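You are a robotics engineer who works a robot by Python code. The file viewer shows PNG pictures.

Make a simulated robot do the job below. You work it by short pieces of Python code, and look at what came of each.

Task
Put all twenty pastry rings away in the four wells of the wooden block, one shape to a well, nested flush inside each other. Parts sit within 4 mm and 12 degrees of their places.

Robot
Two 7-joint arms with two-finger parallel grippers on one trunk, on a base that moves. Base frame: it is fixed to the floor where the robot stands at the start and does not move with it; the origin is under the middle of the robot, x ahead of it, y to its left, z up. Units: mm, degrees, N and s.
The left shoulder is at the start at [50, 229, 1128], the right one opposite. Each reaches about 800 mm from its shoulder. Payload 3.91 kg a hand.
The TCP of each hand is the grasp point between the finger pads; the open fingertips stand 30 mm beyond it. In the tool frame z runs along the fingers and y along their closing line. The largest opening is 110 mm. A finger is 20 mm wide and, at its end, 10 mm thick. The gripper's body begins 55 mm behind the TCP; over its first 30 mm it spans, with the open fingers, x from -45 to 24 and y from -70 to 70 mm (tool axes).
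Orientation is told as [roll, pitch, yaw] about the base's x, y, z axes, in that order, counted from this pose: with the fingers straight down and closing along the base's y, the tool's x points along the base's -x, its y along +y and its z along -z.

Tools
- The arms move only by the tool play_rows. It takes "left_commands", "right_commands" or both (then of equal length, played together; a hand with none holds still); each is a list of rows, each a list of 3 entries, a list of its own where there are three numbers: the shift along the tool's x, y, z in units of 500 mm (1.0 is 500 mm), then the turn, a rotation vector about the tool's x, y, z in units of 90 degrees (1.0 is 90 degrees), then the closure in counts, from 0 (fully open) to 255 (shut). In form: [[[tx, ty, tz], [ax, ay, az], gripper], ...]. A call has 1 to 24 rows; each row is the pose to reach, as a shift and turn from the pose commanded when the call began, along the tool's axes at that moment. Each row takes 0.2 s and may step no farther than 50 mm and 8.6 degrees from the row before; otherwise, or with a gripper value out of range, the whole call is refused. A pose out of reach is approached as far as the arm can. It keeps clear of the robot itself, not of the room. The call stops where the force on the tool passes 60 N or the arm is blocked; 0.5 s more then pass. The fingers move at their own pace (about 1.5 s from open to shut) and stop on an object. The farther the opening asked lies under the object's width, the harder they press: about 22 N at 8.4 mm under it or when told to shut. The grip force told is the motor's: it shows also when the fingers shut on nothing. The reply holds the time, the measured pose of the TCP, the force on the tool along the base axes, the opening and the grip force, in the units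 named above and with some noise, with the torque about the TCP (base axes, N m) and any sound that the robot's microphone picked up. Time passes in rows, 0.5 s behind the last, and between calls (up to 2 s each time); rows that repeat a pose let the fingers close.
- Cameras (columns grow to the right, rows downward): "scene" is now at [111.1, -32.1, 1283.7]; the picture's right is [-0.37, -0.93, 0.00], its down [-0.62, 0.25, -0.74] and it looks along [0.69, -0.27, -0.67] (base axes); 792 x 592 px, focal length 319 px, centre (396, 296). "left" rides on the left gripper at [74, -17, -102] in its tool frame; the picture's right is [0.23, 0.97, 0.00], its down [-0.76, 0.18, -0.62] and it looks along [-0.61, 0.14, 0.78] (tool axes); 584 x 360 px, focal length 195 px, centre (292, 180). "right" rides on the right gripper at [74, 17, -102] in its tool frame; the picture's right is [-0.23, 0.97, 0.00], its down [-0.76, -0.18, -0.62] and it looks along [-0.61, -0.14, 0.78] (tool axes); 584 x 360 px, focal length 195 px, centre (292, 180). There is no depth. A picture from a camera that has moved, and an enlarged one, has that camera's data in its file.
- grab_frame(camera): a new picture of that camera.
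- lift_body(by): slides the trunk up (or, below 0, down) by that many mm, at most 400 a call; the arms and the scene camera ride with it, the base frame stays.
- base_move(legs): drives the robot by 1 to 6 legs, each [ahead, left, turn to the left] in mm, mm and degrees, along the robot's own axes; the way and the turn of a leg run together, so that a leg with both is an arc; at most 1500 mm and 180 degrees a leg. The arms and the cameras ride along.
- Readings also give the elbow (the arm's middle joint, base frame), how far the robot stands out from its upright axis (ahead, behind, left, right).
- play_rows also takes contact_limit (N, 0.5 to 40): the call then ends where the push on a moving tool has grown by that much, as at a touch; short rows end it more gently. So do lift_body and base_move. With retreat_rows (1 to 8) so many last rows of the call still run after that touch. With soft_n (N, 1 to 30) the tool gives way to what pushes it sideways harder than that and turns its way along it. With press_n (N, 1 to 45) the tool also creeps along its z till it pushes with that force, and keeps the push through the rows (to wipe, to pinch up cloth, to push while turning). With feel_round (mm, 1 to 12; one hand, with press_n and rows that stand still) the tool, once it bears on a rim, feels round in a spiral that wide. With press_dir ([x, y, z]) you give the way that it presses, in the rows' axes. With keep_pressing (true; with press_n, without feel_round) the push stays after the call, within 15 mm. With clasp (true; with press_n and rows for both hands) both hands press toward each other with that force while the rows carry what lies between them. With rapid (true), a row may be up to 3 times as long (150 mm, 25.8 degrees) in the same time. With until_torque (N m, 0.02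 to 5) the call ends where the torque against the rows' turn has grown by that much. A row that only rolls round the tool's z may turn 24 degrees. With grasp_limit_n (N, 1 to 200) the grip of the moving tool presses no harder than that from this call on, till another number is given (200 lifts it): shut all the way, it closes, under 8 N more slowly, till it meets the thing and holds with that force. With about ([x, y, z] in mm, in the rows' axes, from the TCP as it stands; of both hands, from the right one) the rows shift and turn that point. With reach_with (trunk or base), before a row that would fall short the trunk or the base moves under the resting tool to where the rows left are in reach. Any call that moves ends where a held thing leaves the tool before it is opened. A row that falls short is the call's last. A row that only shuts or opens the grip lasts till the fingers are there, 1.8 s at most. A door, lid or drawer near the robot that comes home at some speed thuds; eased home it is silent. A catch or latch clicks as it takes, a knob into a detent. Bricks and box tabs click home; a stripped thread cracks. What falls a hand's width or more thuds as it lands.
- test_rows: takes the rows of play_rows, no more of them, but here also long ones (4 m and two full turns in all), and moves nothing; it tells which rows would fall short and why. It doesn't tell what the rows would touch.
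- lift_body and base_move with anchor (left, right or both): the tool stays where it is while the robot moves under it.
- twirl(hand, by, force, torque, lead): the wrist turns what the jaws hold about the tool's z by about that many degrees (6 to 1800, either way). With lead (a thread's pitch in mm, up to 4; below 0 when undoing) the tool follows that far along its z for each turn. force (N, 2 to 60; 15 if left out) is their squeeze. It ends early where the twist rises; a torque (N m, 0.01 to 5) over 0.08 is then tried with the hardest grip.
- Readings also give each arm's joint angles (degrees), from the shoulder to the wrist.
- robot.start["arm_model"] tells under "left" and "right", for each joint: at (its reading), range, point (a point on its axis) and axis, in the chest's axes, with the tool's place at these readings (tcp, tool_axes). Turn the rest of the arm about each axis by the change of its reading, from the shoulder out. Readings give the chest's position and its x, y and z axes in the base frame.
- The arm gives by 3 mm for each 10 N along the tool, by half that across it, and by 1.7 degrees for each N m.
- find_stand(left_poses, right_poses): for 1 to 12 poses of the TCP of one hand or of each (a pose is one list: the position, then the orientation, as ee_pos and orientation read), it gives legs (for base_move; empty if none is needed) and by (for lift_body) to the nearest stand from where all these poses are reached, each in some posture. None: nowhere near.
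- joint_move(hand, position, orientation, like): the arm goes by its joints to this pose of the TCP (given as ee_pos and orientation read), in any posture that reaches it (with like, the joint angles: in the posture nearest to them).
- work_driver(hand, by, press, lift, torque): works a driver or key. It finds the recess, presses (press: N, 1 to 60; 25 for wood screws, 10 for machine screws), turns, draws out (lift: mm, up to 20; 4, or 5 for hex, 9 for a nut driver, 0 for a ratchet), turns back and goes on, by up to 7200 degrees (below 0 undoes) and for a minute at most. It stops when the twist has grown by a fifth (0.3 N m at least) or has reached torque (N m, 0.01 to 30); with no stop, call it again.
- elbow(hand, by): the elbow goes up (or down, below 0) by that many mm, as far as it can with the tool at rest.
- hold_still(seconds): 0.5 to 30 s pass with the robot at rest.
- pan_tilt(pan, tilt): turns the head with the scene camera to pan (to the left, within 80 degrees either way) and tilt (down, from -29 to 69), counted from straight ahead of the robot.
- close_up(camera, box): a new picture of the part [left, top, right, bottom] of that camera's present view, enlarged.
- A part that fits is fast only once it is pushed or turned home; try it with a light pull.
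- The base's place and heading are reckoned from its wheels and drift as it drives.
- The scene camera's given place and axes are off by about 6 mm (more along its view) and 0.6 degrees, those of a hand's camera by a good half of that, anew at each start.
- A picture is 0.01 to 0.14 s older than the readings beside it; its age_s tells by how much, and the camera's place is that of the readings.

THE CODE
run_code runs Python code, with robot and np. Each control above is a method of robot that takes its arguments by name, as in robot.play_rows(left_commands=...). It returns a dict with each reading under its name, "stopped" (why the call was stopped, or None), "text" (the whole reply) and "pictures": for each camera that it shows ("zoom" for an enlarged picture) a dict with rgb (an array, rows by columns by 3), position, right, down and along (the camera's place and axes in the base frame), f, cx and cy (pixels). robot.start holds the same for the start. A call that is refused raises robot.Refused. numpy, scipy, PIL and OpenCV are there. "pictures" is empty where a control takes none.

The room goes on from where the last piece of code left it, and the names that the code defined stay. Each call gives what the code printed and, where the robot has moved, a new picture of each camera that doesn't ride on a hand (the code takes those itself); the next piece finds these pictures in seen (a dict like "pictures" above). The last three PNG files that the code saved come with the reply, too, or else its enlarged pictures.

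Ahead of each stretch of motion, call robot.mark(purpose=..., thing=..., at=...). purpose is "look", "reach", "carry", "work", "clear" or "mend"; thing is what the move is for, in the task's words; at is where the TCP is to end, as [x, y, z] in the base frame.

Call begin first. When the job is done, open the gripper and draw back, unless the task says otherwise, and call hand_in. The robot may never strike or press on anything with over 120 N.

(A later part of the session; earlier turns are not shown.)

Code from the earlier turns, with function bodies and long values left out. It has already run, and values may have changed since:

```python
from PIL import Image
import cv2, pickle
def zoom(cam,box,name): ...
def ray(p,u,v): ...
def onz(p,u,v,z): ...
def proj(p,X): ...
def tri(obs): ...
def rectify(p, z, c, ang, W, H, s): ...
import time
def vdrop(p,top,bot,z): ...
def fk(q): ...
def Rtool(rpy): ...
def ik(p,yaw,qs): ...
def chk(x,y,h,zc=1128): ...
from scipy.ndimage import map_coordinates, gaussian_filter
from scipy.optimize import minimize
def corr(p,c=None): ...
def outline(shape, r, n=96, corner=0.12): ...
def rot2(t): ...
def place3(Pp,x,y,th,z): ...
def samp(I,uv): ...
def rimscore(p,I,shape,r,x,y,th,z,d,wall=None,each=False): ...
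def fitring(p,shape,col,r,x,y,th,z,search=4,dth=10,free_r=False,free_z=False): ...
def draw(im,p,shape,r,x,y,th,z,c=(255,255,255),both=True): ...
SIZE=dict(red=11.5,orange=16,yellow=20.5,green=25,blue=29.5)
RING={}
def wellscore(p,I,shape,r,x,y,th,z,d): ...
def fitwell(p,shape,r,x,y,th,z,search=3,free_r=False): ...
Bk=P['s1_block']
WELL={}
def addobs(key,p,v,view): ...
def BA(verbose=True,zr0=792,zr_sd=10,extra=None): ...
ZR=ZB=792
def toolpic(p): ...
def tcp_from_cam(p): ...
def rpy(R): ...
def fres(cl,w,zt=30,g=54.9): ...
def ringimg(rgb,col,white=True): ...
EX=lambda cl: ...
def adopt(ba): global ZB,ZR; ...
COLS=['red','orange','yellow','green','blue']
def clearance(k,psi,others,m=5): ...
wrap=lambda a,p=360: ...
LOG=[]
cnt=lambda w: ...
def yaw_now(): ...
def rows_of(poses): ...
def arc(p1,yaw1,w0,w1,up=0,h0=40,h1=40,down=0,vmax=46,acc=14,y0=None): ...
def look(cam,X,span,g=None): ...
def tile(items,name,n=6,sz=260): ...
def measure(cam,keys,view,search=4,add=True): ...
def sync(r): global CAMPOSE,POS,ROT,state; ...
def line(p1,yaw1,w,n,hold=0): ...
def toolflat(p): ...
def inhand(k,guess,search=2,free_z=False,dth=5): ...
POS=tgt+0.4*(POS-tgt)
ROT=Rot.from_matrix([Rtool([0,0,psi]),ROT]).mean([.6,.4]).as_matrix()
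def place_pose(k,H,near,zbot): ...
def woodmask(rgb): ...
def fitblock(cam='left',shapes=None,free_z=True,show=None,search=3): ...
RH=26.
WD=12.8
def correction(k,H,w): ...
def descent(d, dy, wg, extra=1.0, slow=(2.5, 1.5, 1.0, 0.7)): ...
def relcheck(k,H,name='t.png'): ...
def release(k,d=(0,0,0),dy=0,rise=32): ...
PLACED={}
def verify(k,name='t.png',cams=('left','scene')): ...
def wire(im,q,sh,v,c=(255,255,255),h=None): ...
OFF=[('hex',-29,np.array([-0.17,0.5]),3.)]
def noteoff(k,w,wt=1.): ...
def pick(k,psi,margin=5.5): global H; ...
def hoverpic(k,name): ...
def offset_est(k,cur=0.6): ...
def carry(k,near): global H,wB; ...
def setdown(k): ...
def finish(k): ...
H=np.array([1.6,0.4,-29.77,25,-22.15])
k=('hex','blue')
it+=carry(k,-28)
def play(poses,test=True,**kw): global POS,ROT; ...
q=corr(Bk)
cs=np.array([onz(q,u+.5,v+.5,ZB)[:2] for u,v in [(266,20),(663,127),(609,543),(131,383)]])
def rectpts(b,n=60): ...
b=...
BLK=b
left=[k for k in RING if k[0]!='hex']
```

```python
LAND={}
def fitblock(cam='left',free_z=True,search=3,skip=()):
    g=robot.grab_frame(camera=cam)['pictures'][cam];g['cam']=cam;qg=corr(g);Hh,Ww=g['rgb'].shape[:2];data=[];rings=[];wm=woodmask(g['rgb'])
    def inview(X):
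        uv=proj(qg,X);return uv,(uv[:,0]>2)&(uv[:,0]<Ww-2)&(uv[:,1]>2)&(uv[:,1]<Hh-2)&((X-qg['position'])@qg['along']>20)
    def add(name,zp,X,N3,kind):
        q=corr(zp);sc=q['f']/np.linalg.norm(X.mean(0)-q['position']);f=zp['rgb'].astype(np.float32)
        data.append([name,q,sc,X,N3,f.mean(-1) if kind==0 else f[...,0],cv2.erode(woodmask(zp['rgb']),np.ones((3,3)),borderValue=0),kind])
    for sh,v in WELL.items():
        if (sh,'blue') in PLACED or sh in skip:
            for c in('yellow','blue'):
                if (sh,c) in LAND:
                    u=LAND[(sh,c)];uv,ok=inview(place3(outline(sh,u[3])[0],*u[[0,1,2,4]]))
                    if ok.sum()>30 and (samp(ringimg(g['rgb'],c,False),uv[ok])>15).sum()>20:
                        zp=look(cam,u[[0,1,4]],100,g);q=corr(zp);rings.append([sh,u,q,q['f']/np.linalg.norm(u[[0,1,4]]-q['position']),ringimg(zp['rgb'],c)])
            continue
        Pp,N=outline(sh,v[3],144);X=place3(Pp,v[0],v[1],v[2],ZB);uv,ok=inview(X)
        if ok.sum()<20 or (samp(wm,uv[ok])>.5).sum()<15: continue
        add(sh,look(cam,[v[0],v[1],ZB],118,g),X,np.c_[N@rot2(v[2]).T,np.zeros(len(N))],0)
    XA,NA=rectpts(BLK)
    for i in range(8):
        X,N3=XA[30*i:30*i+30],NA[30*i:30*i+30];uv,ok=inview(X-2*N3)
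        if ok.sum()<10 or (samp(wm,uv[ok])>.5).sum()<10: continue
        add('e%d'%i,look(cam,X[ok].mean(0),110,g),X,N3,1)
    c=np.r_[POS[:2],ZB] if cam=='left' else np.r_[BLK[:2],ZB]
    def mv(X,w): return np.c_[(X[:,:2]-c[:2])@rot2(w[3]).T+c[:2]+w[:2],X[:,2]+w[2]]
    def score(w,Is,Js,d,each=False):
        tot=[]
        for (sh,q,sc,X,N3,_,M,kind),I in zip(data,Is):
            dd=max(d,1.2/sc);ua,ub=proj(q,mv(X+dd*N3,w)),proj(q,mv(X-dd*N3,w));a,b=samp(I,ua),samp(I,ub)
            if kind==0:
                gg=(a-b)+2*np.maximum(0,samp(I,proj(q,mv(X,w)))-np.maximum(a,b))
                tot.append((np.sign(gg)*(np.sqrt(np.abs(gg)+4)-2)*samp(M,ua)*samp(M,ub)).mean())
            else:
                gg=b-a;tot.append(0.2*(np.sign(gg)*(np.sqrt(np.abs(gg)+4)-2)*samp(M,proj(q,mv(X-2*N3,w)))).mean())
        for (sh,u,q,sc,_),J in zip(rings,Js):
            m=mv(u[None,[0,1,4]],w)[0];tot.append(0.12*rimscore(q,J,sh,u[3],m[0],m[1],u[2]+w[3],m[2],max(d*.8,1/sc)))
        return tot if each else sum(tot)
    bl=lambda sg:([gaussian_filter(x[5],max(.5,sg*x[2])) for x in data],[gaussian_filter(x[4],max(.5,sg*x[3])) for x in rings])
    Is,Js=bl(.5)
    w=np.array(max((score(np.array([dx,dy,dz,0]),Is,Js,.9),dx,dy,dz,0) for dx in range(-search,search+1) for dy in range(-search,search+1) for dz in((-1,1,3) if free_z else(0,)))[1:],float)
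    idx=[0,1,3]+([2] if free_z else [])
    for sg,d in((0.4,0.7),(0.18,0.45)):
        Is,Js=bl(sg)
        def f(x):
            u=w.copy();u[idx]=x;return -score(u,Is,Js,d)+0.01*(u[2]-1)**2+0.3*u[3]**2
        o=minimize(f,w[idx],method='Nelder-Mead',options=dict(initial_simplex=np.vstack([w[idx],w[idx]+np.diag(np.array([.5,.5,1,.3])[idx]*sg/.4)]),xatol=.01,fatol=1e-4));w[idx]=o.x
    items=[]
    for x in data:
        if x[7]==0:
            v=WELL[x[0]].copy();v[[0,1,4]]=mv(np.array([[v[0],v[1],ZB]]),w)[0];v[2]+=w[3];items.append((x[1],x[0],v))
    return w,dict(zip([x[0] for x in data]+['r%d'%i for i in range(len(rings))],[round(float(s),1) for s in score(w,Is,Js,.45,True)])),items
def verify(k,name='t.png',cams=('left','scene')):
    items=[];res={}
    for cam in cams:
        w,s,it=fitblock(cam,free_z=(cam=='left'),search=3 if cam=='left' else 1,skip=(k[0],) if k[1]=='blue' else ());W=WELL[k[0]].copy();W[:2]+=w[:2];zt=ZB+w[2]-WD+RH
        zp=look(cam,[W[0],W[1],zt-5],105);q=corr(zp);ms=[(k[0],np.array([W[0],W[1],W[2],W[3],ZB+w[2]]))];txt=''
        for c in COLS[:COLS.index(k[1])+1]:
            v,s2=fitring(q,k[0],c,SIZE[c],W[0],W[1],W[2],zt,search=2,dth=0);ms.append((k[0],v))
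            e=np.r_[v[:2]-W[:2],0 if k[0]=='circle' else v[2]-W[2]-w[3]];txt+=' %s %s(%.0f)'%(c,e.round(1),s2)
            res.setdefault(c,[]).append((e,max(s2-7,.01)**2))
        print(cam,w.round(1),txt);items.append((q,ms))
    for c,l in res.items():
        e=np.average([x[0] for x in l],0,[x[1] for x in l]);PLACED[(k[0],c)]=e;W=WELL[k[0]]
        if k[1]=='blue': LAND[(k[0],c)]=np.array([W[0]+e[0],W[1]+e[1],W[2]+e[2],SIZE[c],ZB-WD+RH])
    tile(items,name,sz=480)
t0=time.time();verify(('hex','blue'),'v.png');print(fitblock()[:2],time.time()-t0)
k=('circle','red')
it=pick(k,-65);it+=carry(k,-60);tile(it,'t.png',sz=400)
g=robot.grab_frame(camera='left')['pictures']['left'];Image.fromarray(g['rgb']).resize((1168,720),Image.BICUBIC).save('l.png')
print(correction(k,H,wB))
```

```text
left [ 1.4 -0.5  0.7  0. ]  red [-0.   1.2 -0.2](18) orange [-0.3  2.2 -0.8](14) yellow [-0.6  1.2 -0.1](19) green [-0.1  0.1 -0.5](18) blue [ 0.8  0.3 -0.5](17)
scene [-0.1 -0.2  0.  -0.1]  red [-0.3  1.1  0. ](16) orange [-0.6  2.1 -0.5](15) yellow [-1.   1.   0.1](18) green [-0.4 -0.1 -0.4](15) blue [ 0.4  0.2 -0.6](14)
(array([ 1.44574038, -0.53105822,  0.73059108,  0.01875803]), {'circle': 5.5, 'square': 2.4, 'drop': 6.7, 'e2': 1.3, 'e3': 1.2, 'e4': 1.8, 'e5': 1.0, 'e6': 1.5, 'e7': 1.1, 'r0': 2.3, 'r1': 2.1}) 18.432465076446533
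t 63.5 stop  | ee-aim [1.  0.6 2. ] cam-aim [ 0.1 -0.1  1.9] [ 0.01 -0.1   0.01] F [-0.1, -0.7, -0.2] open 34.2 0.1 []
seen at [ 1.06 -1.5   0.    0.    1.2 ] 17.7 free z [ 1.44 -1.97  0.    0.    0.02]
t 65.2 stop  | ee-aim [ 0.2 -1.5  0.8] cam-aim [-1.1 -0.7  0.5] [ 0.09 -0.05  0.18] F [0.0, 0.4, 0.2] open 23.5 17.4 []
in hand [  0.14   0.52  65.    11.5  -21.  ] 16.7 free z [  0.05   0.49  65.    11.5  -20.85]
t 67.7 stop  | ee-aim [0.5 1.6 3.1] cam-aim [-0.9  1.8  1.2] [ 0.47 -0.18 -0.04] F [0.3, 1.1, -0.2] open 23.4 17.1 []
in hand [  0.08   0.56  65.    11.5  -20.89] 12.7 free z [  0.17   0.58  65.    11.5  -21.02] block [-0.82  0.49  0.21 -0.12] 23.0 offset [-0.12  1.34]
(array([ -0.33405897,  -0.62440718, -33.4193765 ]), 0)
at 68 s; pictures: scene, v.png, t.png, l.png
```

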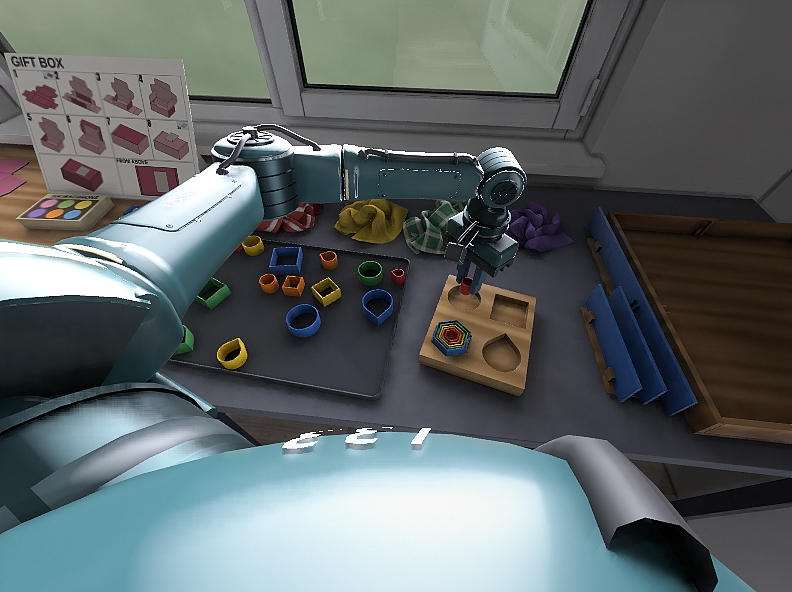

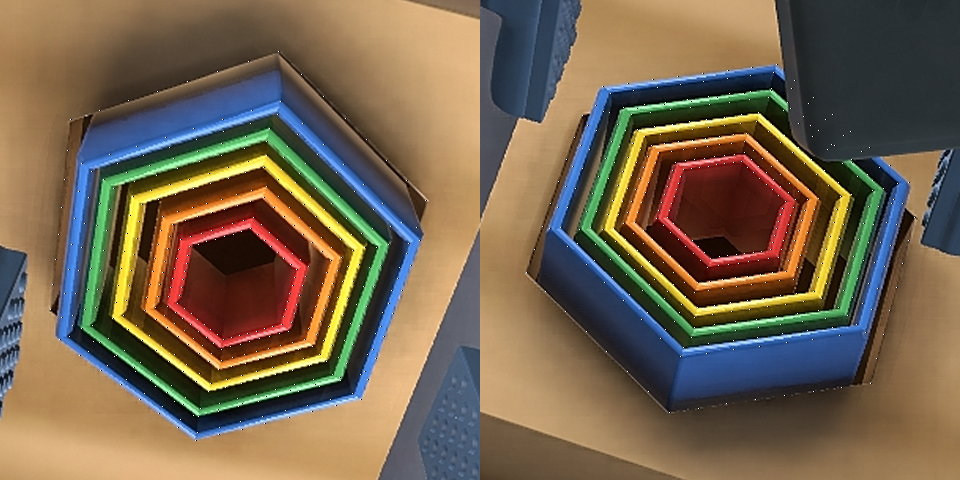

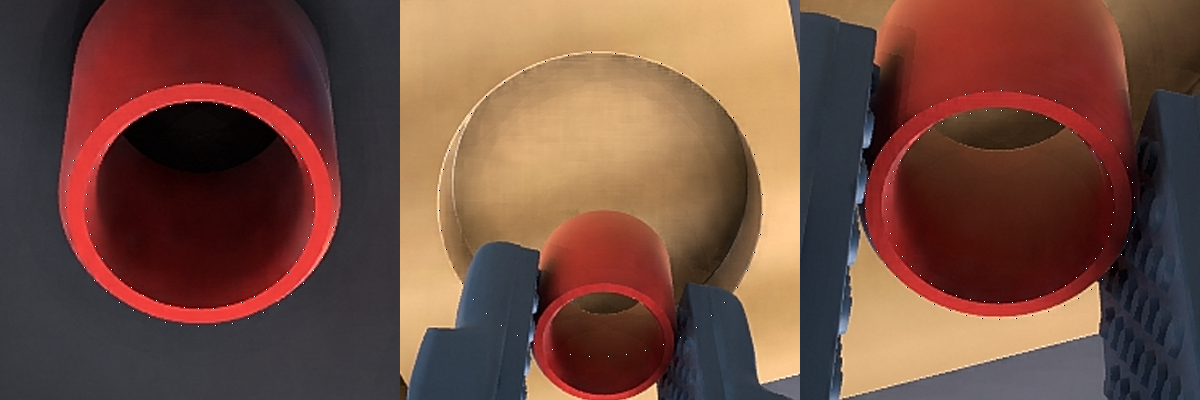

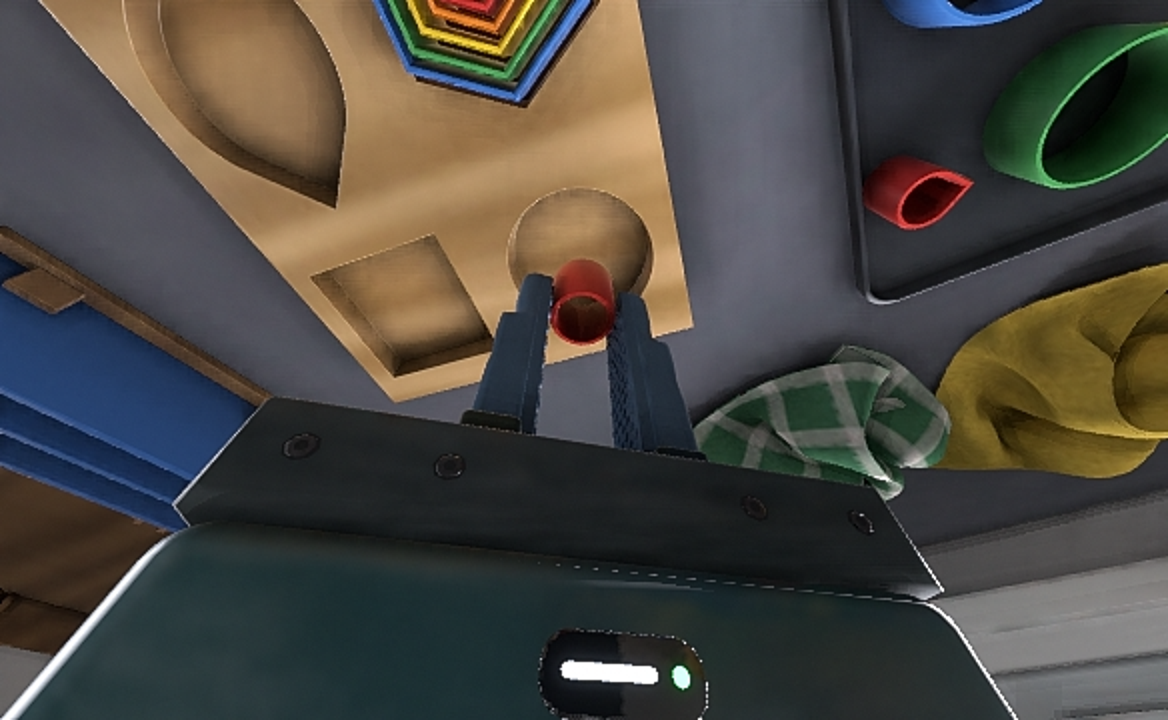

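```python
def fitblock(cam='left',free_z=True,search=3,skip=()):
    g=robot.grab_frame(camera=cam)['pictures'][cam];g['cam']=cam;qg=corr(g);Hh,Ww=g['rgb'].shape[:2];data=[];rings=[];wm=woodmask(g['rgb'])
    def inview(X):
        uv=proj(qg,X);return uv,(uv[:,0]>2)&(uv[:,0]<Ww-2)&(uv[:,1]>2)&(uv[:,1]<Hh-2)&((X-qg['position'])@qg['along']>20)
    def add(name,zp,X,N3,kind):
        q=corr(zp);sc=q['f']/np.linalg.norm(X.mean(0)-q['position']);f=zp['rgb'].astype(np.float32)
        data.append([name,q,sc,X,N3,f.mean(-1) if kind==0 else f[...,0],cv2.erode(woodmask(zp['rgb']),np.ones((3,3)),borderValue=0),kind])
    for sh,v in WELL.items():
        if (sh,'blue') in PLACED or sh in skip:
            for c in('yellow','blue'):
                if (sh,c) in LAND:
                    u=LAND[(sh,c)];uv,ok=inview(place3(outline(sh,u[3])[0],*u[[0,1,2,4]]))
                    if ok.sum()>30 and (samp(ringimg(g['rgb'],c,False),uv[ok])>15).sum()>20:
                        zp=look(cam,u[[0,1,4]],100,g);q=corr(zp);rings.append([sh,u,q,q['f']/np.linalg.norm(u[[0,1,4]]-q['position']),ringimg(zp['rgb'],c)])
            continue
        Pp,N=outline(sh,v[3],144);X=place3(Pp,v[0],v[1],v[2],ZB);uv,ok=inview(X)
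        if ok.sum()<20 or (samp(wm,uv[ok])>.5).sum()<15: continue
        add(sh,look(cam,[v[0],v[1],ZB],118,g),X,np.c_[N@rot2(v[2]).T,np.zeros(len(N))],0)
    XA,NA=rectpts(BLK)
    for i in range(8):
        X,N3=XA[30*i:30*i+30],NA[30*i:30*i+30];uv,ok=inview(X-2*N3)
        if ok.sum()<10 or (samp(wm,uv[ok])>.5).sum()<10: continue
        add('e%d'%i,look(cam,X[ok].mean(0),110,g),X,N3,1)
    c=np.r_[POS[:2],ZB] if cam=='left' else np.r_[BLK[:2],ZB]
    def mv(X,w): return np.c_[(X[:,:2]-c[:2])@rot2(w[3]).T+c[:2]+w[:2],X[:,2]+w[2]+(X[:,:2]-c[:2])@np.radians(w[4:6])]
    def score(w,Is,Js,d,each=False):
        tot=[]
        for (sh,q,sc,X,N3,_,M,kind),I in zip(data,Is):
            dd=max(d,1.2/sc);X=mv(X,w);ua,ub=proj(q,X+dd*N3),proj(q,X-dd*N3);a,b=samp(I,ua),samp(I,ub)
            if kind==0:
                gg=(a-b)+2*np.maximum(0,samp(I,(ua+ub)/2)-np.maximum(a,b))
                tot.append((np.sign(gg)*(np.sqrt(np.abs(gg)+4)-2)*samp(M,ua)*samp(M,ub)).mean())
            else:
                gg=b-a;tot.append(0.2*(np.sign(gg)*(np.sqrt(np.abs(gg)+4)-2)*samp(M,proj(q,X-2*N3))).mean())
        for (sh,u,q,sc,_),J in zip(rings,Js):
            m=mv(u[None,[0,1,4]],w)[0];tot.append(0.12*rimscore(q,J,sh,u[3],m[0],m[1],u[2]+w[3],m[2],max(d*.8,1/sc)))
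        return tot if each else sum(tot)
    bl=lambda sg:([gaussian_filter(x[5],max(.5,sg*x[2])) for x in data],[gaussian_filter(x[4],max(.5,sg*x[3])) for x in rings])
    Is,Js=bl(.5)
    w=np.array(max((score(np.array([dx,dy,dz,0,0,0]),Is,Js,.9),dx,dy,dz,0,0,0) for dx in range(-search,search+1) for dy in range(-search,search+1) for dz in((-1,1,3) if free_z else(0,)))[1:],float)
    idx=[0,1,3]+([2,4,5] if free_z else [])
    for sg,d in((0.4,0.7),(0.18,0.45)):
        Is,Js=bl(sg)
        def f(x):
            u=w.copy();u[idx]=x;return -score(u,Is,Js,d)+0.01*(u[2]-1)**2+0.3*u[3]**2+1.0*(u[4]**2+u[5]**2)
        o=minimize(f,w[idx],method='Nelder-Mead',options=dict(initial_simplex=np.vstack([w[idx],w[idx]+np.diag(np.array([.5,.5,1,.3,.3,.3])[idx]*sg/.4)]),xatol=.02,fatol=1e-3));w[idx]=o.x
    items=[]
    for x in data:
        if x[7]==0:
            v=WELL[x[0]].copy();v[[0,1,4]]=mv(np.array([[v[0],v[1],ZB]]),w)[0];v[2]+=w[3];items.append((x[1],x[0],v))
    return w[:4],dict(zip([x[0] for x in data]+['r%d'%i for i in range(len(rings))],[round(float(s),1) for s in score(w,Is,Js,.45,True)])),items
wB,sb,_=fitblock();print(wB.round(2),sb);OFF.pop();print(noteoff(k,wB))
finish(k)
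k=('circle','orange')
it=pick(k,-60,margin=5);it+=carry(k,-60);tile(it,'t.png',sz=400);Image.fromarray(hoverpic(k,'')).save('l.png')
print(correction(k,H,wB))
```

```text
[-0.8   0.47  0.13 -0.12] {'circle': 4.0, 'square': 5.5, 'drop': 5.2, 'e0': 0.9, 'e1': 1.1, 'e5': 1.9, 'e6': 1.4, 'e7': 1.5, 'r0': 0.6, 'r1': 0.8}
[-0.13790183  1.3559594 ]
correction [ -0.28  -0.56 -33.5 ] 0
t 70.5 stop stopped in row 11 (left hand): the force | ee-aim [1.3 1.4 3. ] cam-aim [0.2 0.3 4. ] [ 0.33 -0.19  0.06] F [0.5, -0.3, -0.3] open 23.4 17.1 []
seat: z off 1.8 block [-0.24 -1.33  1.95  0.13] H [  0.1    0.53  65.    11.5  -20.95] left to go [-0.56 -0.36  0.06] 0 offset [0.47 1.67]
t 72.0 stop  | ee-aim [0.1 1.9 0.7] cam-aim [ 0.5  0.3 -0.1] [ 0.29 -0.21  0.13] F [0.0, -0.8, -0.8] open 31.4 0.0 []
left [ 0.1 -1.6  0.9 -0. ]  red [0.6 0.5 0. ](16)
scene [-0.  -0.1  0.  -0. ]  red [0.9 0.6 0. ](14)
t 74.9 stop  | ee-aim [0.4 1.2 0.2] cam-aim [-0.4 -1.   1.4] [ 0.19 -0.27  0.04] F [-0.3, 0.0, 0.3] open 41.4 0.1 []
seen at [-0.16 -1.21  0.    0.    1.2 ] 16.2 free z [ 0.5  -1.92  0.    0.   -0.76]
t 76.8 stop  | ee-aim [0.9 1.3 0.4] cam-aim [-0.9 -0.6  1. ] [ 0.22 -0.11  0.01] F [1.0, -1.4, 0.5] open 32.7 17.4 []
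in hand [  1.88   0.46  60.    16.   -21.  ] 15.2 free z [  1.5    0.37  60.    16.   -20.37]
t 79.8 stop  | ee-aim [ 1.6 -2.1 -0.7] cam-aim [-0.5 -1.8 -0.1] [-0.   -0.2   0.15] F [0.0, 0.8, 0.0] open 32.7 17.6 []
in hand [  1.55   0.46  60.    16.   -20.53] 13.4 free z [  1.82   0.51  60.    16.   -20.96] block [-1.87 -1.75  0.93 -0.07] 21.5 offset [ 1.41 -0.  ]
(array([ -2.21703282,   0.80309252, -31.29130963]), 0)
at 80 s; pictures: scene, v.png, t.png, l.png
```

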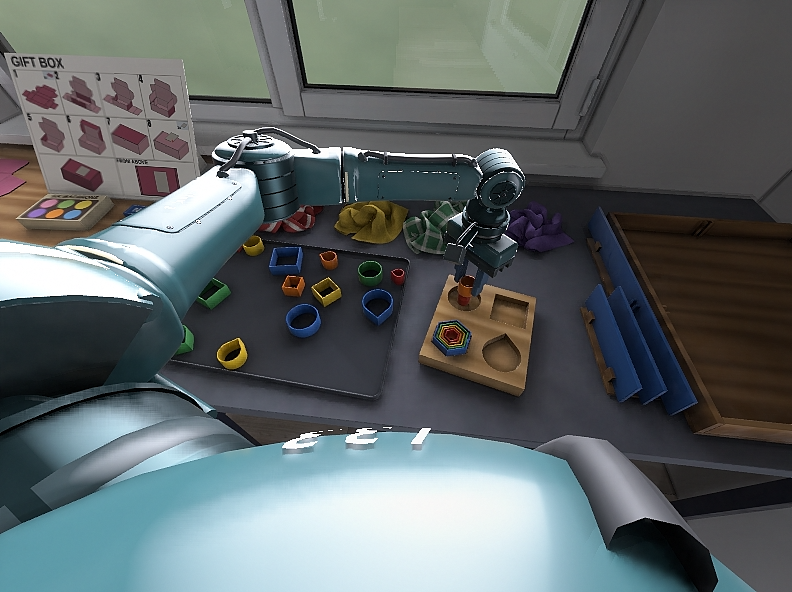

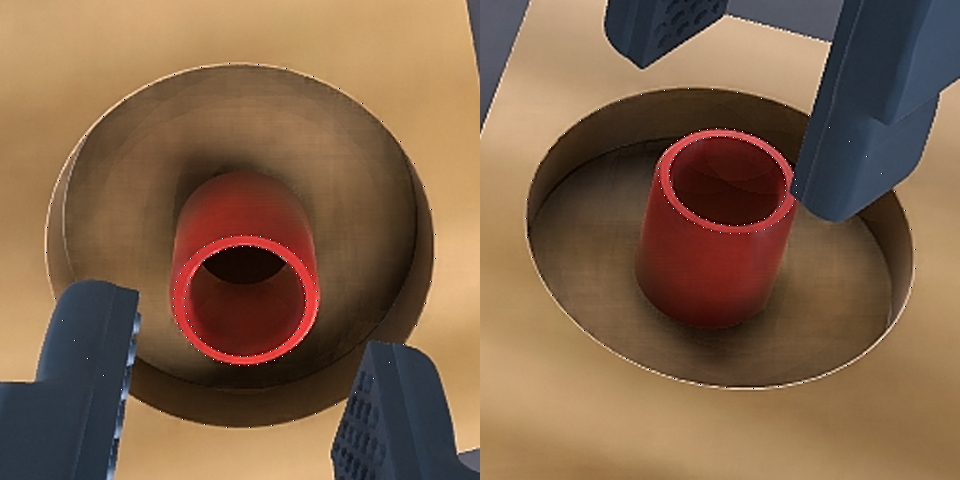

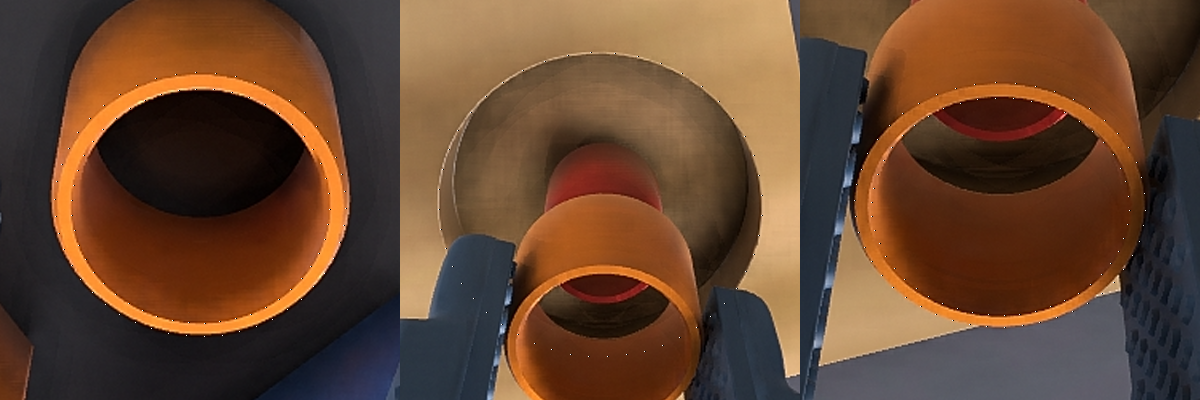

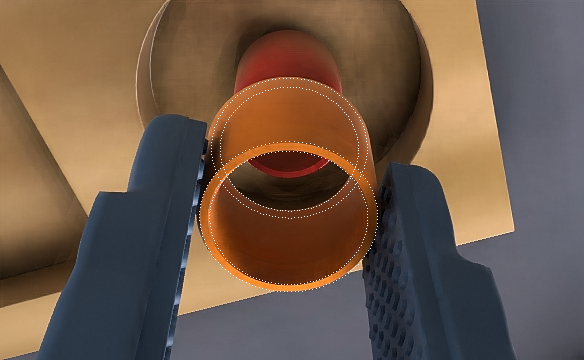

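```python
def step(k2,psi,near,margin=5.5):
    global k
    finish(k);k=k2
    it=pick(k,psi,margin);it+=carry(k,near);tile(it,'t.png',sz=360);Image.fromarray(hoverpic(k,'')).save('l.png')
    print(correction(k,H,wB))
step(('circle','yellow'),-80,-60)
```

```text
correction [ -1.49   0.62 -31.29] 0
t 82.3 stop  | ee-aim [-0.3  0.7  1. ] cam-aim [-0.9  0.8  0.1] [ 0.03 -0.25  0.06] F [-0.5, -0.4, 0.6] open 32.7 17.7 []
seat: z off -0.8 block [-1.21 -0.28  0.08 -0.05] H [  1.7    0.49  60.    16.   -20.74] left to go [ 0.29 -0.88 -0.02] 0 offset [0.35 1.08]
t 83.7 stop  | ee-aim [-0.1 -0.5  1.4] cam-aim [-0.5 -0.1  2.1] [ 0.04 -0.31  0.05] F [-0.4, 0.5, 0.3] open 39.8 0.1 []
left [-1.  -1.1  2.9 -0.1]  red [0.2 1.  0. ](17) orange [-0.1  1.1  0. ](17)
scene [-0.  -0.1  0.  -0. ]  red [0.5 1.1 0. ](16) orange [0.  1.2 0. ](9)
t 87.1 stop  | ee-aim [-1.   1.8  3.2] cam-aim [-0.7  1.2  2. ] [-0.05  0.05  0.24] F [-0.4, -0.6, -0.3] open 52.8 0.0 []
seen at [ 0.79 -1.24  0.    0.    1.2 ] 15.8 free z [ 1.01 -1.74  0.    0.    0.08]
t 88.9 stop  | ee-aim [-0.4  1.1  3. ] cam-aim [-1.4  2.4  2.8] [0.01 0.15 0.28] F [-0.6, -0.2, -0.6] open 41.8 17.9 []
in hand [  0.92   0.32  80.    20.5  -21.  ] 13.7 free z [  1.22   0.36  80.    20.5  -21.49]
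t 92.5 stop  | ee-aim [1.2 0.6 0.6] cam-aim [ 0.4  0.3 -0.4] [ 0.14 -0.06  0.37] F [0.3, -0.6, -0.4] open 41.8 17.3 []
in hand [  1.2    0.41  80.    20.5  -21.37] 15.2 free z [  1.46   0.45  80.    20.5  -21.8 ] block [-0.08 -1.02  0.6   0.05] 20.6 offset [0.5  1.36]
(array([ -0.15067162,  -0.77572002, -31.33295081]), 0)
at 92 s; pictures: scene, v.png, t.png, l.png
```

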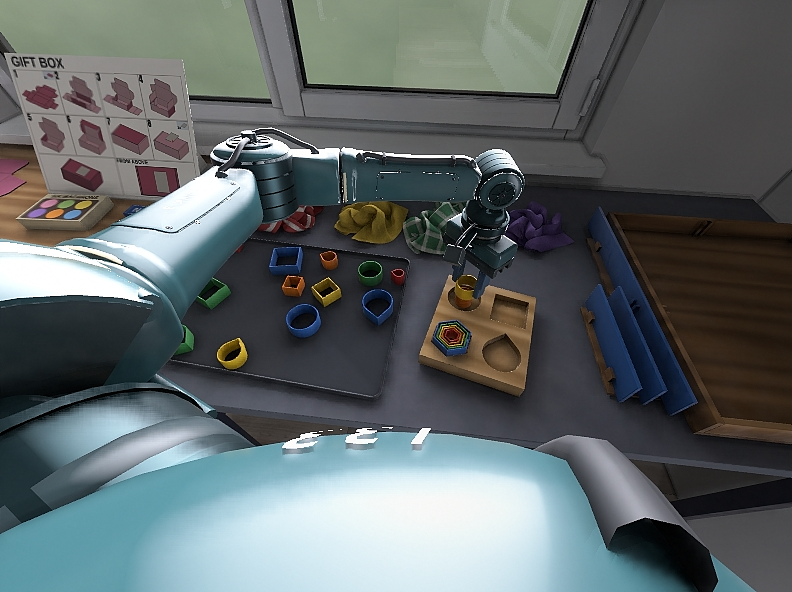

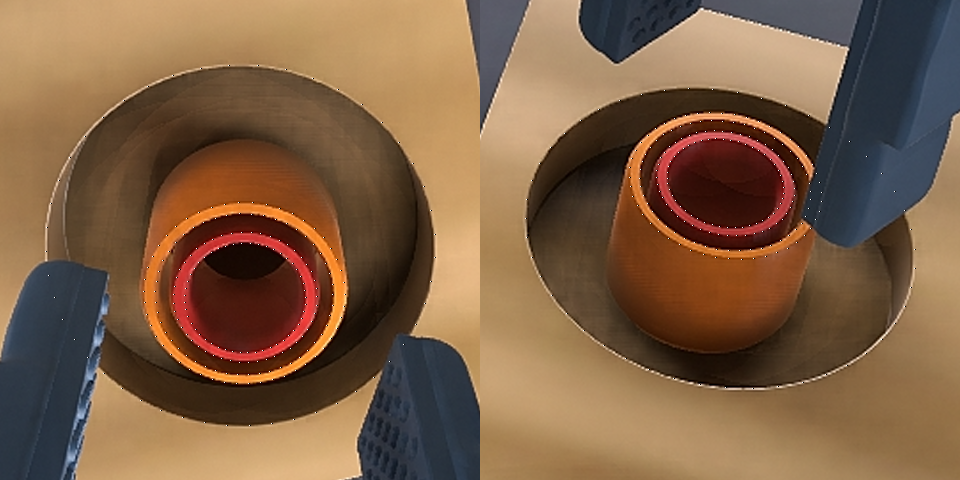

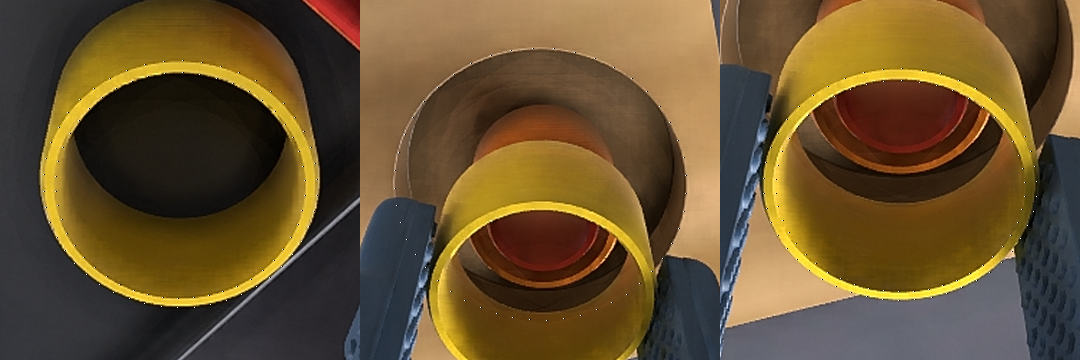

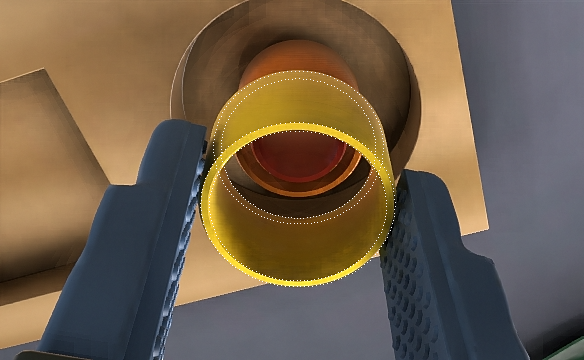

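```python
step(('circle','green'),-60,-60)
```

```text
correction [ -0.21  -0.12 -31.33] 0
t 94.8 stop  | ee-aim [1.7 0.4 1.9] cam-aim [1.6 0.9 2.7] [ 0.1  -0.07  0.23] F [0.6, -0.3, 0.5] open 41.8 17.7 []
seat: z off 2.0 block [ 0.91 -0.68  1.87 -0.18] H [  1.34   0.36  80.    20.5  -21.59] left to go [-0.09 -0.8  -0.76] 0 offset [0.71 1.55]
t 96.2 stop  | ee-aim [0.4 1.1 1.9] cam-aim [-0.5  0.8  1. ] [ 0.02 -0.13  0.2 ] F [-0.5, -0.2, -0.3] open 49.0 0.1 []
left [-1.3 -0.4  2.1  0. ]  red [0.2 1.  0. ](18) orange [0.1 1.  0. ](17) yellow [1.2 0.2 0. ](18)
scene [-0.1 -0.1  0.  -0. ]  red [0.5 1.  0. ](16) orange [0.5 1.2 0. ](10) yellow [1.4 0.3 0. ](13)
t 98.4 stop  | ee-aim [1.3 2.1 0.8] cam-aim [0.8 2.  1.3] [ 0.03 -0.06  0.2 ] F [-0.2, 1.0, 0.5] open 60.9 0.1 []
seen at [ 0.48 -0.94  0.    0.    1.2 ] 16.3 free z [ 0.77 -1.25  0.    0.    0.38]
t 100.2 stop  | ee-aim [0.5 1.6 1.6] cam-aim [-0.9  1.3  0.2] [ 0.13 -0.04  0.2 ] F [0.0, 0.5, -0.5] open 50.7 17.6 []
in hand [  1.07   0.47  60.    25.   -21.  ] 14.9 free z [  0.59   0.38  60.    25.   -20.21]
t 102.4 stop  | ee-aim [0.2 0.7 0.4] cam-aim [ 0.7 -0.3  1.3] [ 0.21 -0.06  0.29] F [0.4, 0.6, 0.2] open 50.7 17.2 []
in hand [  0.64   0.5   60.    25.   -20.41] 13.8 free z [  0.61   0.49  60.    25.   -20.35] block [-0.05 -0.92  1.02  0.04] 18.7 offset [0.78 0.63]
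(array([ -0.7659645 ,   0.0955267 , -32.84399129]), 0)
at 102 s; pictures: scene, v.png, t.png, l.png
```

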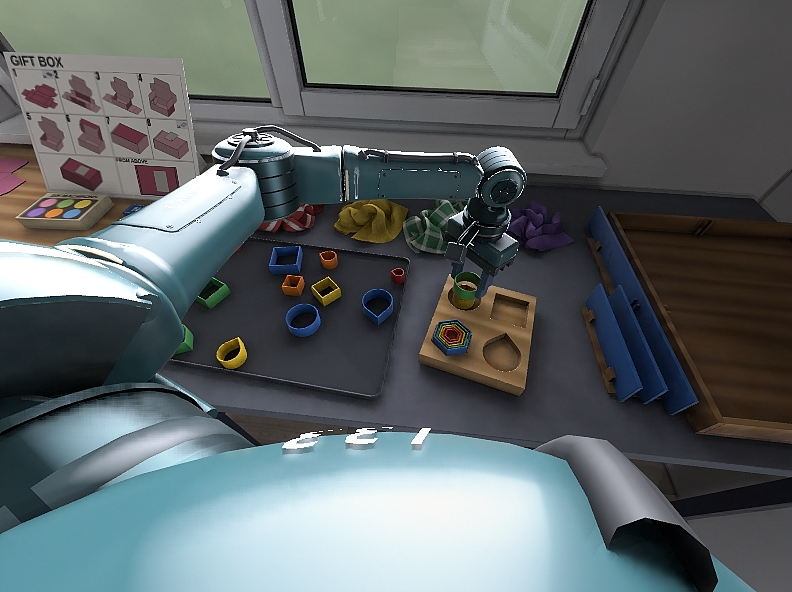

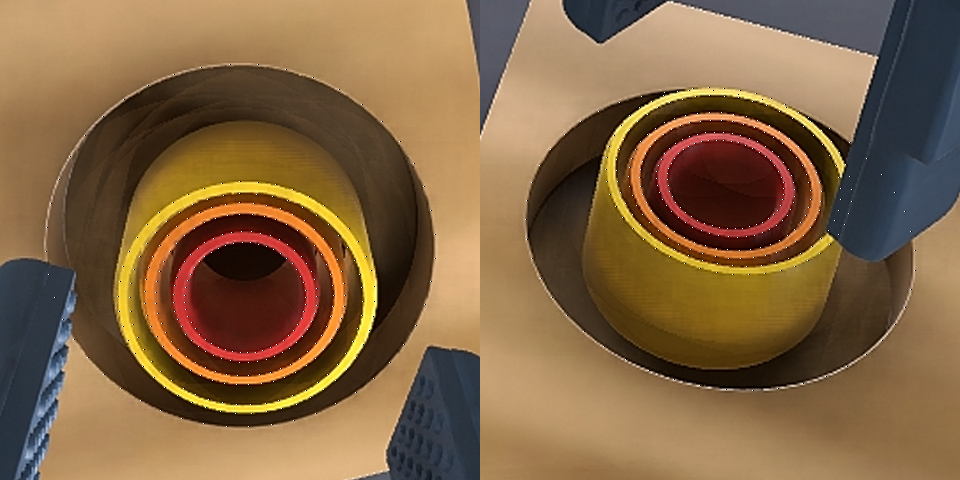

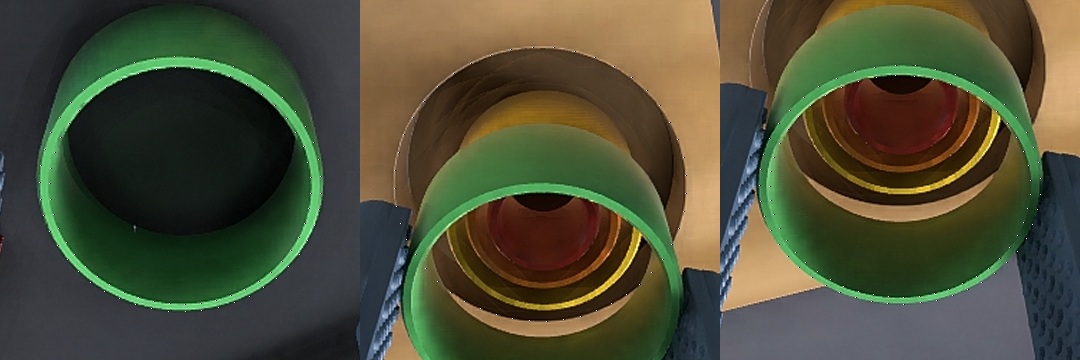

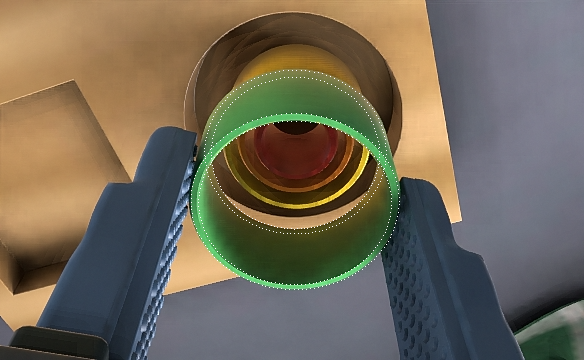

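```python
def setdown(k):
    wg=2*SIZE[k[1]]-6;d,dy=correction(k,H,wB);i=COLS.index(k[1])
    d[:2]+=OFF[-1][2]-offset_est(k,0.65)
    if i>0:
        e=PLACED[(k[0],COLS[i-1])];d[:2]+=(0.5 if i<4 else 0.4)*e[:2]
        if k[0]!='circle': dy+=0.4*e[2]
    print('correction',d.round(2),round(dy,2));assert np.linalg.norm(d[:2])<5 and abs(dy)<6
    zseat=CAMPOSE[0][2]+d[2]
    r=play(descent(d,dy,wg,extra=2.6,slow=(2.5,1.5,1,1,1,1)),contact_limit=2.5)
    w,s,it=fitblock();H2,s2,q=inhand(k,H,search=1,dth=0);d2,dy2=correction(k,H2,w)
    print('seat: z off %.1f'%(CAMPOSE[0][2]-zseat),'block',w.round(2),'H',H2.round(2),'left to go',d2.round(2),round(dy2,2),'offset',noteoff(k,w,1.5).round(2))
    assert abs(d2[2])<2.5 and CAMPOSE[0][2]-zseat<5,'not seated'
    return d2
step(('circle','blue'),-55,-60)
```

```text
correction [ -0.09  -0.01 -32.84] 0
t 105.1 stop stopped in row 11 (left hand): the force | ee-aim [0.9 0.9 4.3] cam-aim [1.6 1.3 5.9] [ 0.11 -0.01  0.22] F [0.3, -0.3, 0.9] open 50.7 17.4 []
seat: z off 1.9 block [ 0.64  0.04  2.42 -0.08] H [  0.6    0.4   60.    25.   -20.38] left to go [-0.67 -0.54 -0.55] 0 offset [0.91 1.3 ]
t 106.5 stop  | ee-aim [ 0.8 -1.1  0.8] cam-aim [-0.6  0.1  0.6] [ 0.17 -0.08  0.22] F [-0.5, 0.0, 0.5] open 57.4 0.1 []
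left [-1.3 -0.6  0.7  0. ]  red [0.2 1.  0. ](17) orange [0.1 1.  0. ](18) yellow [0.3 0.5 0. ](20) green [1.1 0.3 0. ](15)
scene [-0.1 -0.1  0.  -0. ]  red [0.5 1.  0. ](16) orange [0.3 1.1 0. ](10) yellow [0.7 0.6 0. ](17) green [1.4 0.3 0. ](14)
t 109.1 stop  | ee-aim [0.3 4.  1. ] cam-aim [-1.3  2.6  1.2] [-0.37 -0.02  0.03] F [-0.2, -0.2, -0.5] open 69.8 0.2 []
seen at [-0.35 -1.86  0.    0.    1.2 ] 15.9 free z [-0.26 -1.95  0.    0.    0.95]
t 111.0 stop  | ee-aim [-0.2  2.8  1.9] cam-aim [-0.3  2.1  0.6] [ 0.18 -0.4   0.05] F [-0.2, 0.9, 0.0] open 60.1 16.8 []
in hand [ -1.26   0.28  55.    29.5  -21.  ] 12.3 free z [ -0.51   0.34  55.    29.5  -22.39]
t 113.8 stop  | ee-aim [1.9 0.3 1.3] cam-aim [-0.3 -0.5  0.7] [ 0.08 -0.09  0.43] F [0.3, 0.1, -0.8] open 60.1 17.5 []
in hand [ -0.77   0.51  55.    29.5  -22.04] 14.5 free z [ -0.68   0.5   55.    29.5  -22.21] block [-1.51 -1.55  0.87 -0.09] 16.4 offset [1.2  1.01]
(array([ -1.27093195,  -0.03586978, -32.24679248]), 0)
at 114 s; pictures: scene, v.png, t.png, l.png
```

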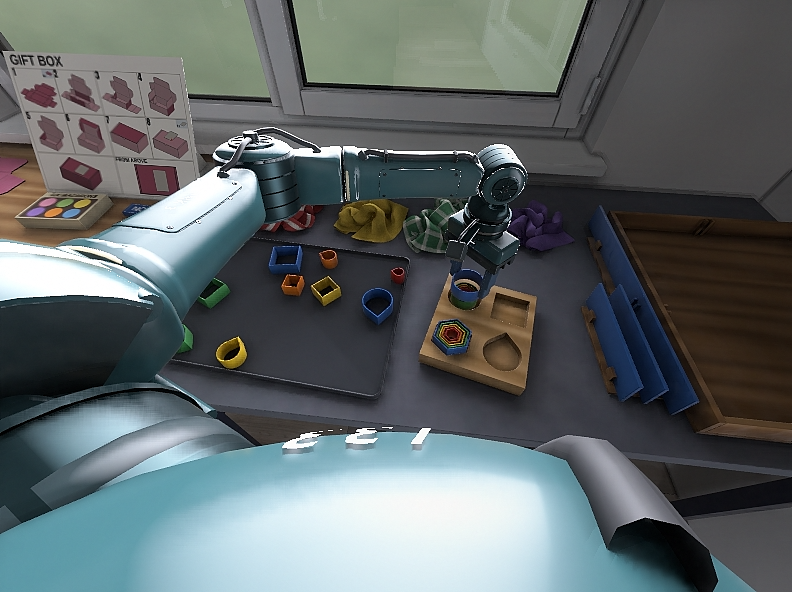

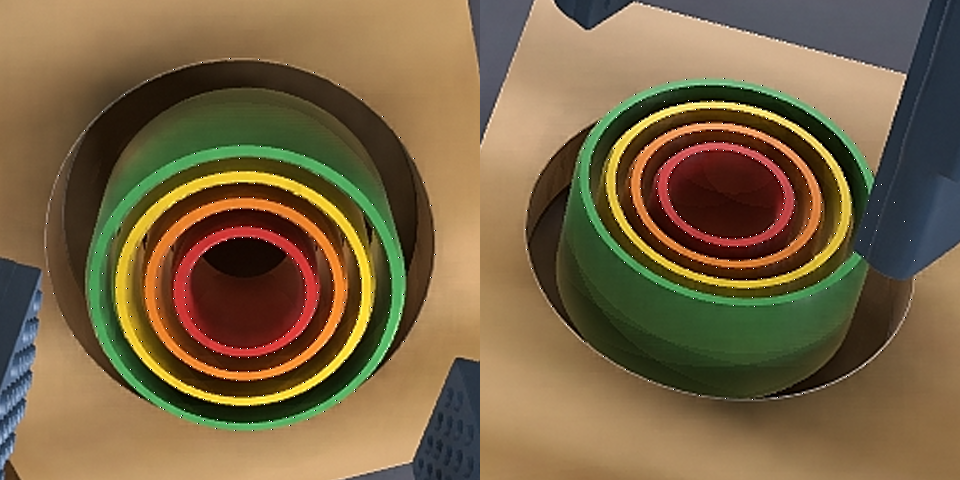

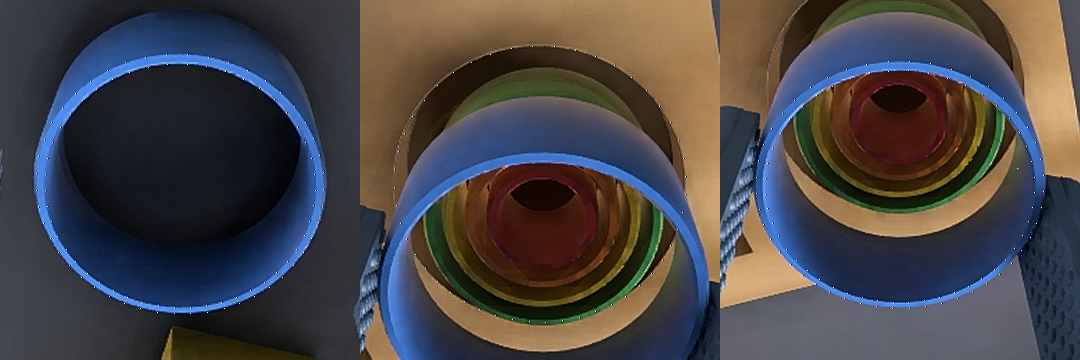

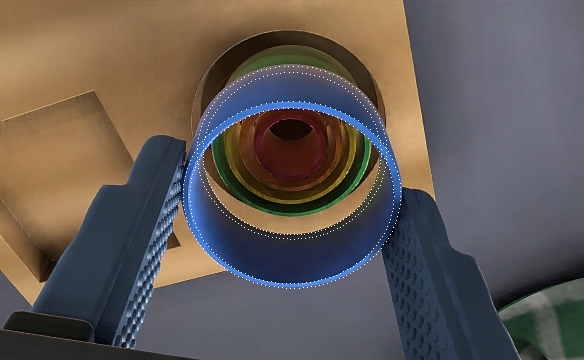

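```python
left=[kk for kk in RING if kk[0] in('drop','square')]
for kk,ps_ in [(('drop','red'),50),(('drop','orange'),45),(('drop','yellow'),-30),(('drop','green'),-110),(('drop','blue'),-160),(('square','red'),-16),(('square','orange'),-15),(('square','yellow'),-57),(('square','green'),-38),(('square','blue'),-4)]:
    left.remove(kk);print(kk,RING[kk][:3].round(1),ps_,round(min(999,clearance(kk,ps_,left,5.5))))
step(('drop','red'),50,-47)
```

```text
('drop', 'red') [ 709.  -418.3   68.7] 50 29
('drop', 'orange') [ 777.8 -274.3   62.6] 45 35
('drop', 'yellow') [ 564.3 -103.2  -21.6] -30 46
('drop', 'green') [ 612.3    4.6 -124.4] -110 41
('drop', 'blue') [ 640.4 -366.5  174.7] -160 54
('square', 'red') [ 862.6  -55.6 -106.2] -16 77
('square', 'orange') [ 712.4 -199.9 -105.5] -15 10
('square', 'yellow') [ 687.7 -266.3  -57.1] -57 57
('square', 'green') [719.  -32.6 -38.6] -38 99
('square', 'blue') [ 791.4 -179.3  -94.2] -4 999
correction [ -0.62   0.02 -32.25] 0
t 116.6 stop stopped in row 11 (left hand): the force | ee-aim [1.9 1.7 4.4] cam-aim [1.4 1.5 3.6] [ 0.06 -0.14  0.41] F [0.2, -0.2, 0.0] open 60.1 17.3 []
seat: z off 0.3 block [-0.45 -0.11  0.83  0.04] H [ -0.72   0.45  55.    29.5  -22.12] left to go [-1.26 -0.63 -0.34] 0 offset [1.85 1.64]
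t 118.1 stop  | ee-aim [-0.9  0.6  0.9] cam-aim [-0.4 -0.7  1.3] [ 0.   -0.14  0.5 ] F [0.2, 0.0, -0.2] open 67.0 0.0 []
left [ 0.2 -1.9  1.6  0.1]  red [0.1 0.9 0. ](18) orange [0. 1. 0.](18) yellow [0.3 0.5 0. ](20) green [1.  0.2 0. ](17) blue [1.2 0.5 0. ](17)
scene [ 0.  -0.1  0.  -0. ]  red [0.4 1.1 0. ](17) orange [0.6 1.2 0. ](9) yellow [0.6 0.6 0. ](17) green [1.4 0.3 0. ](17) blue [1.6 0.6 0. ](15)
t 122.0 stop  | ee-aim [0.  1.7 1. ] cam-aim [-0.4  0.3  0.1] [-0.05  0.11  0.03] F [0.0, 0.0, 0.6] open 34.0 0.1 []
seen at [0.14 0.53 1.96 0.   1.2 ] 14.2 free z [ 0.63  1.4   2.15  0.   -0.67]
t 123.8 stop  | ee-aim [0.5 1.  1.3] cam-aim [ 0.2 -0.1  1.9] [ 0.07  0.01 -0.03] F [-1.0, -0.4, 0.5] open 23.8 17.0 []
in hand [ -0.61  -0.16  20.31  11.5  -21.  ] 9.7 free z [  0.84   0.36  19.29  11.5  -23.24]
t 127.7 stop  | ee-aim [ 0.8 -0.2  0.7] cam-aim [-0.1 -0.9  0. ] [ 0.03 -0.44  0.09] F [-0.7, -0.2, -0.8] open 23.8 17.3 []
in hand [  0.52   0.52  18.78  11.5  -22.68] 11.5 free z [  0.94   0.58  18.99  11.5  -23.29] block [ 0.12 -0.25  1.16 -0.15] 21.5 offset [-0.24 -0.68]
(array([  0.88742696,   1.92581335, -31.04373398]), np.float64(0.41201117413680777))
at 128 s; pictures: scene, v.png, t.png, l.png
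```

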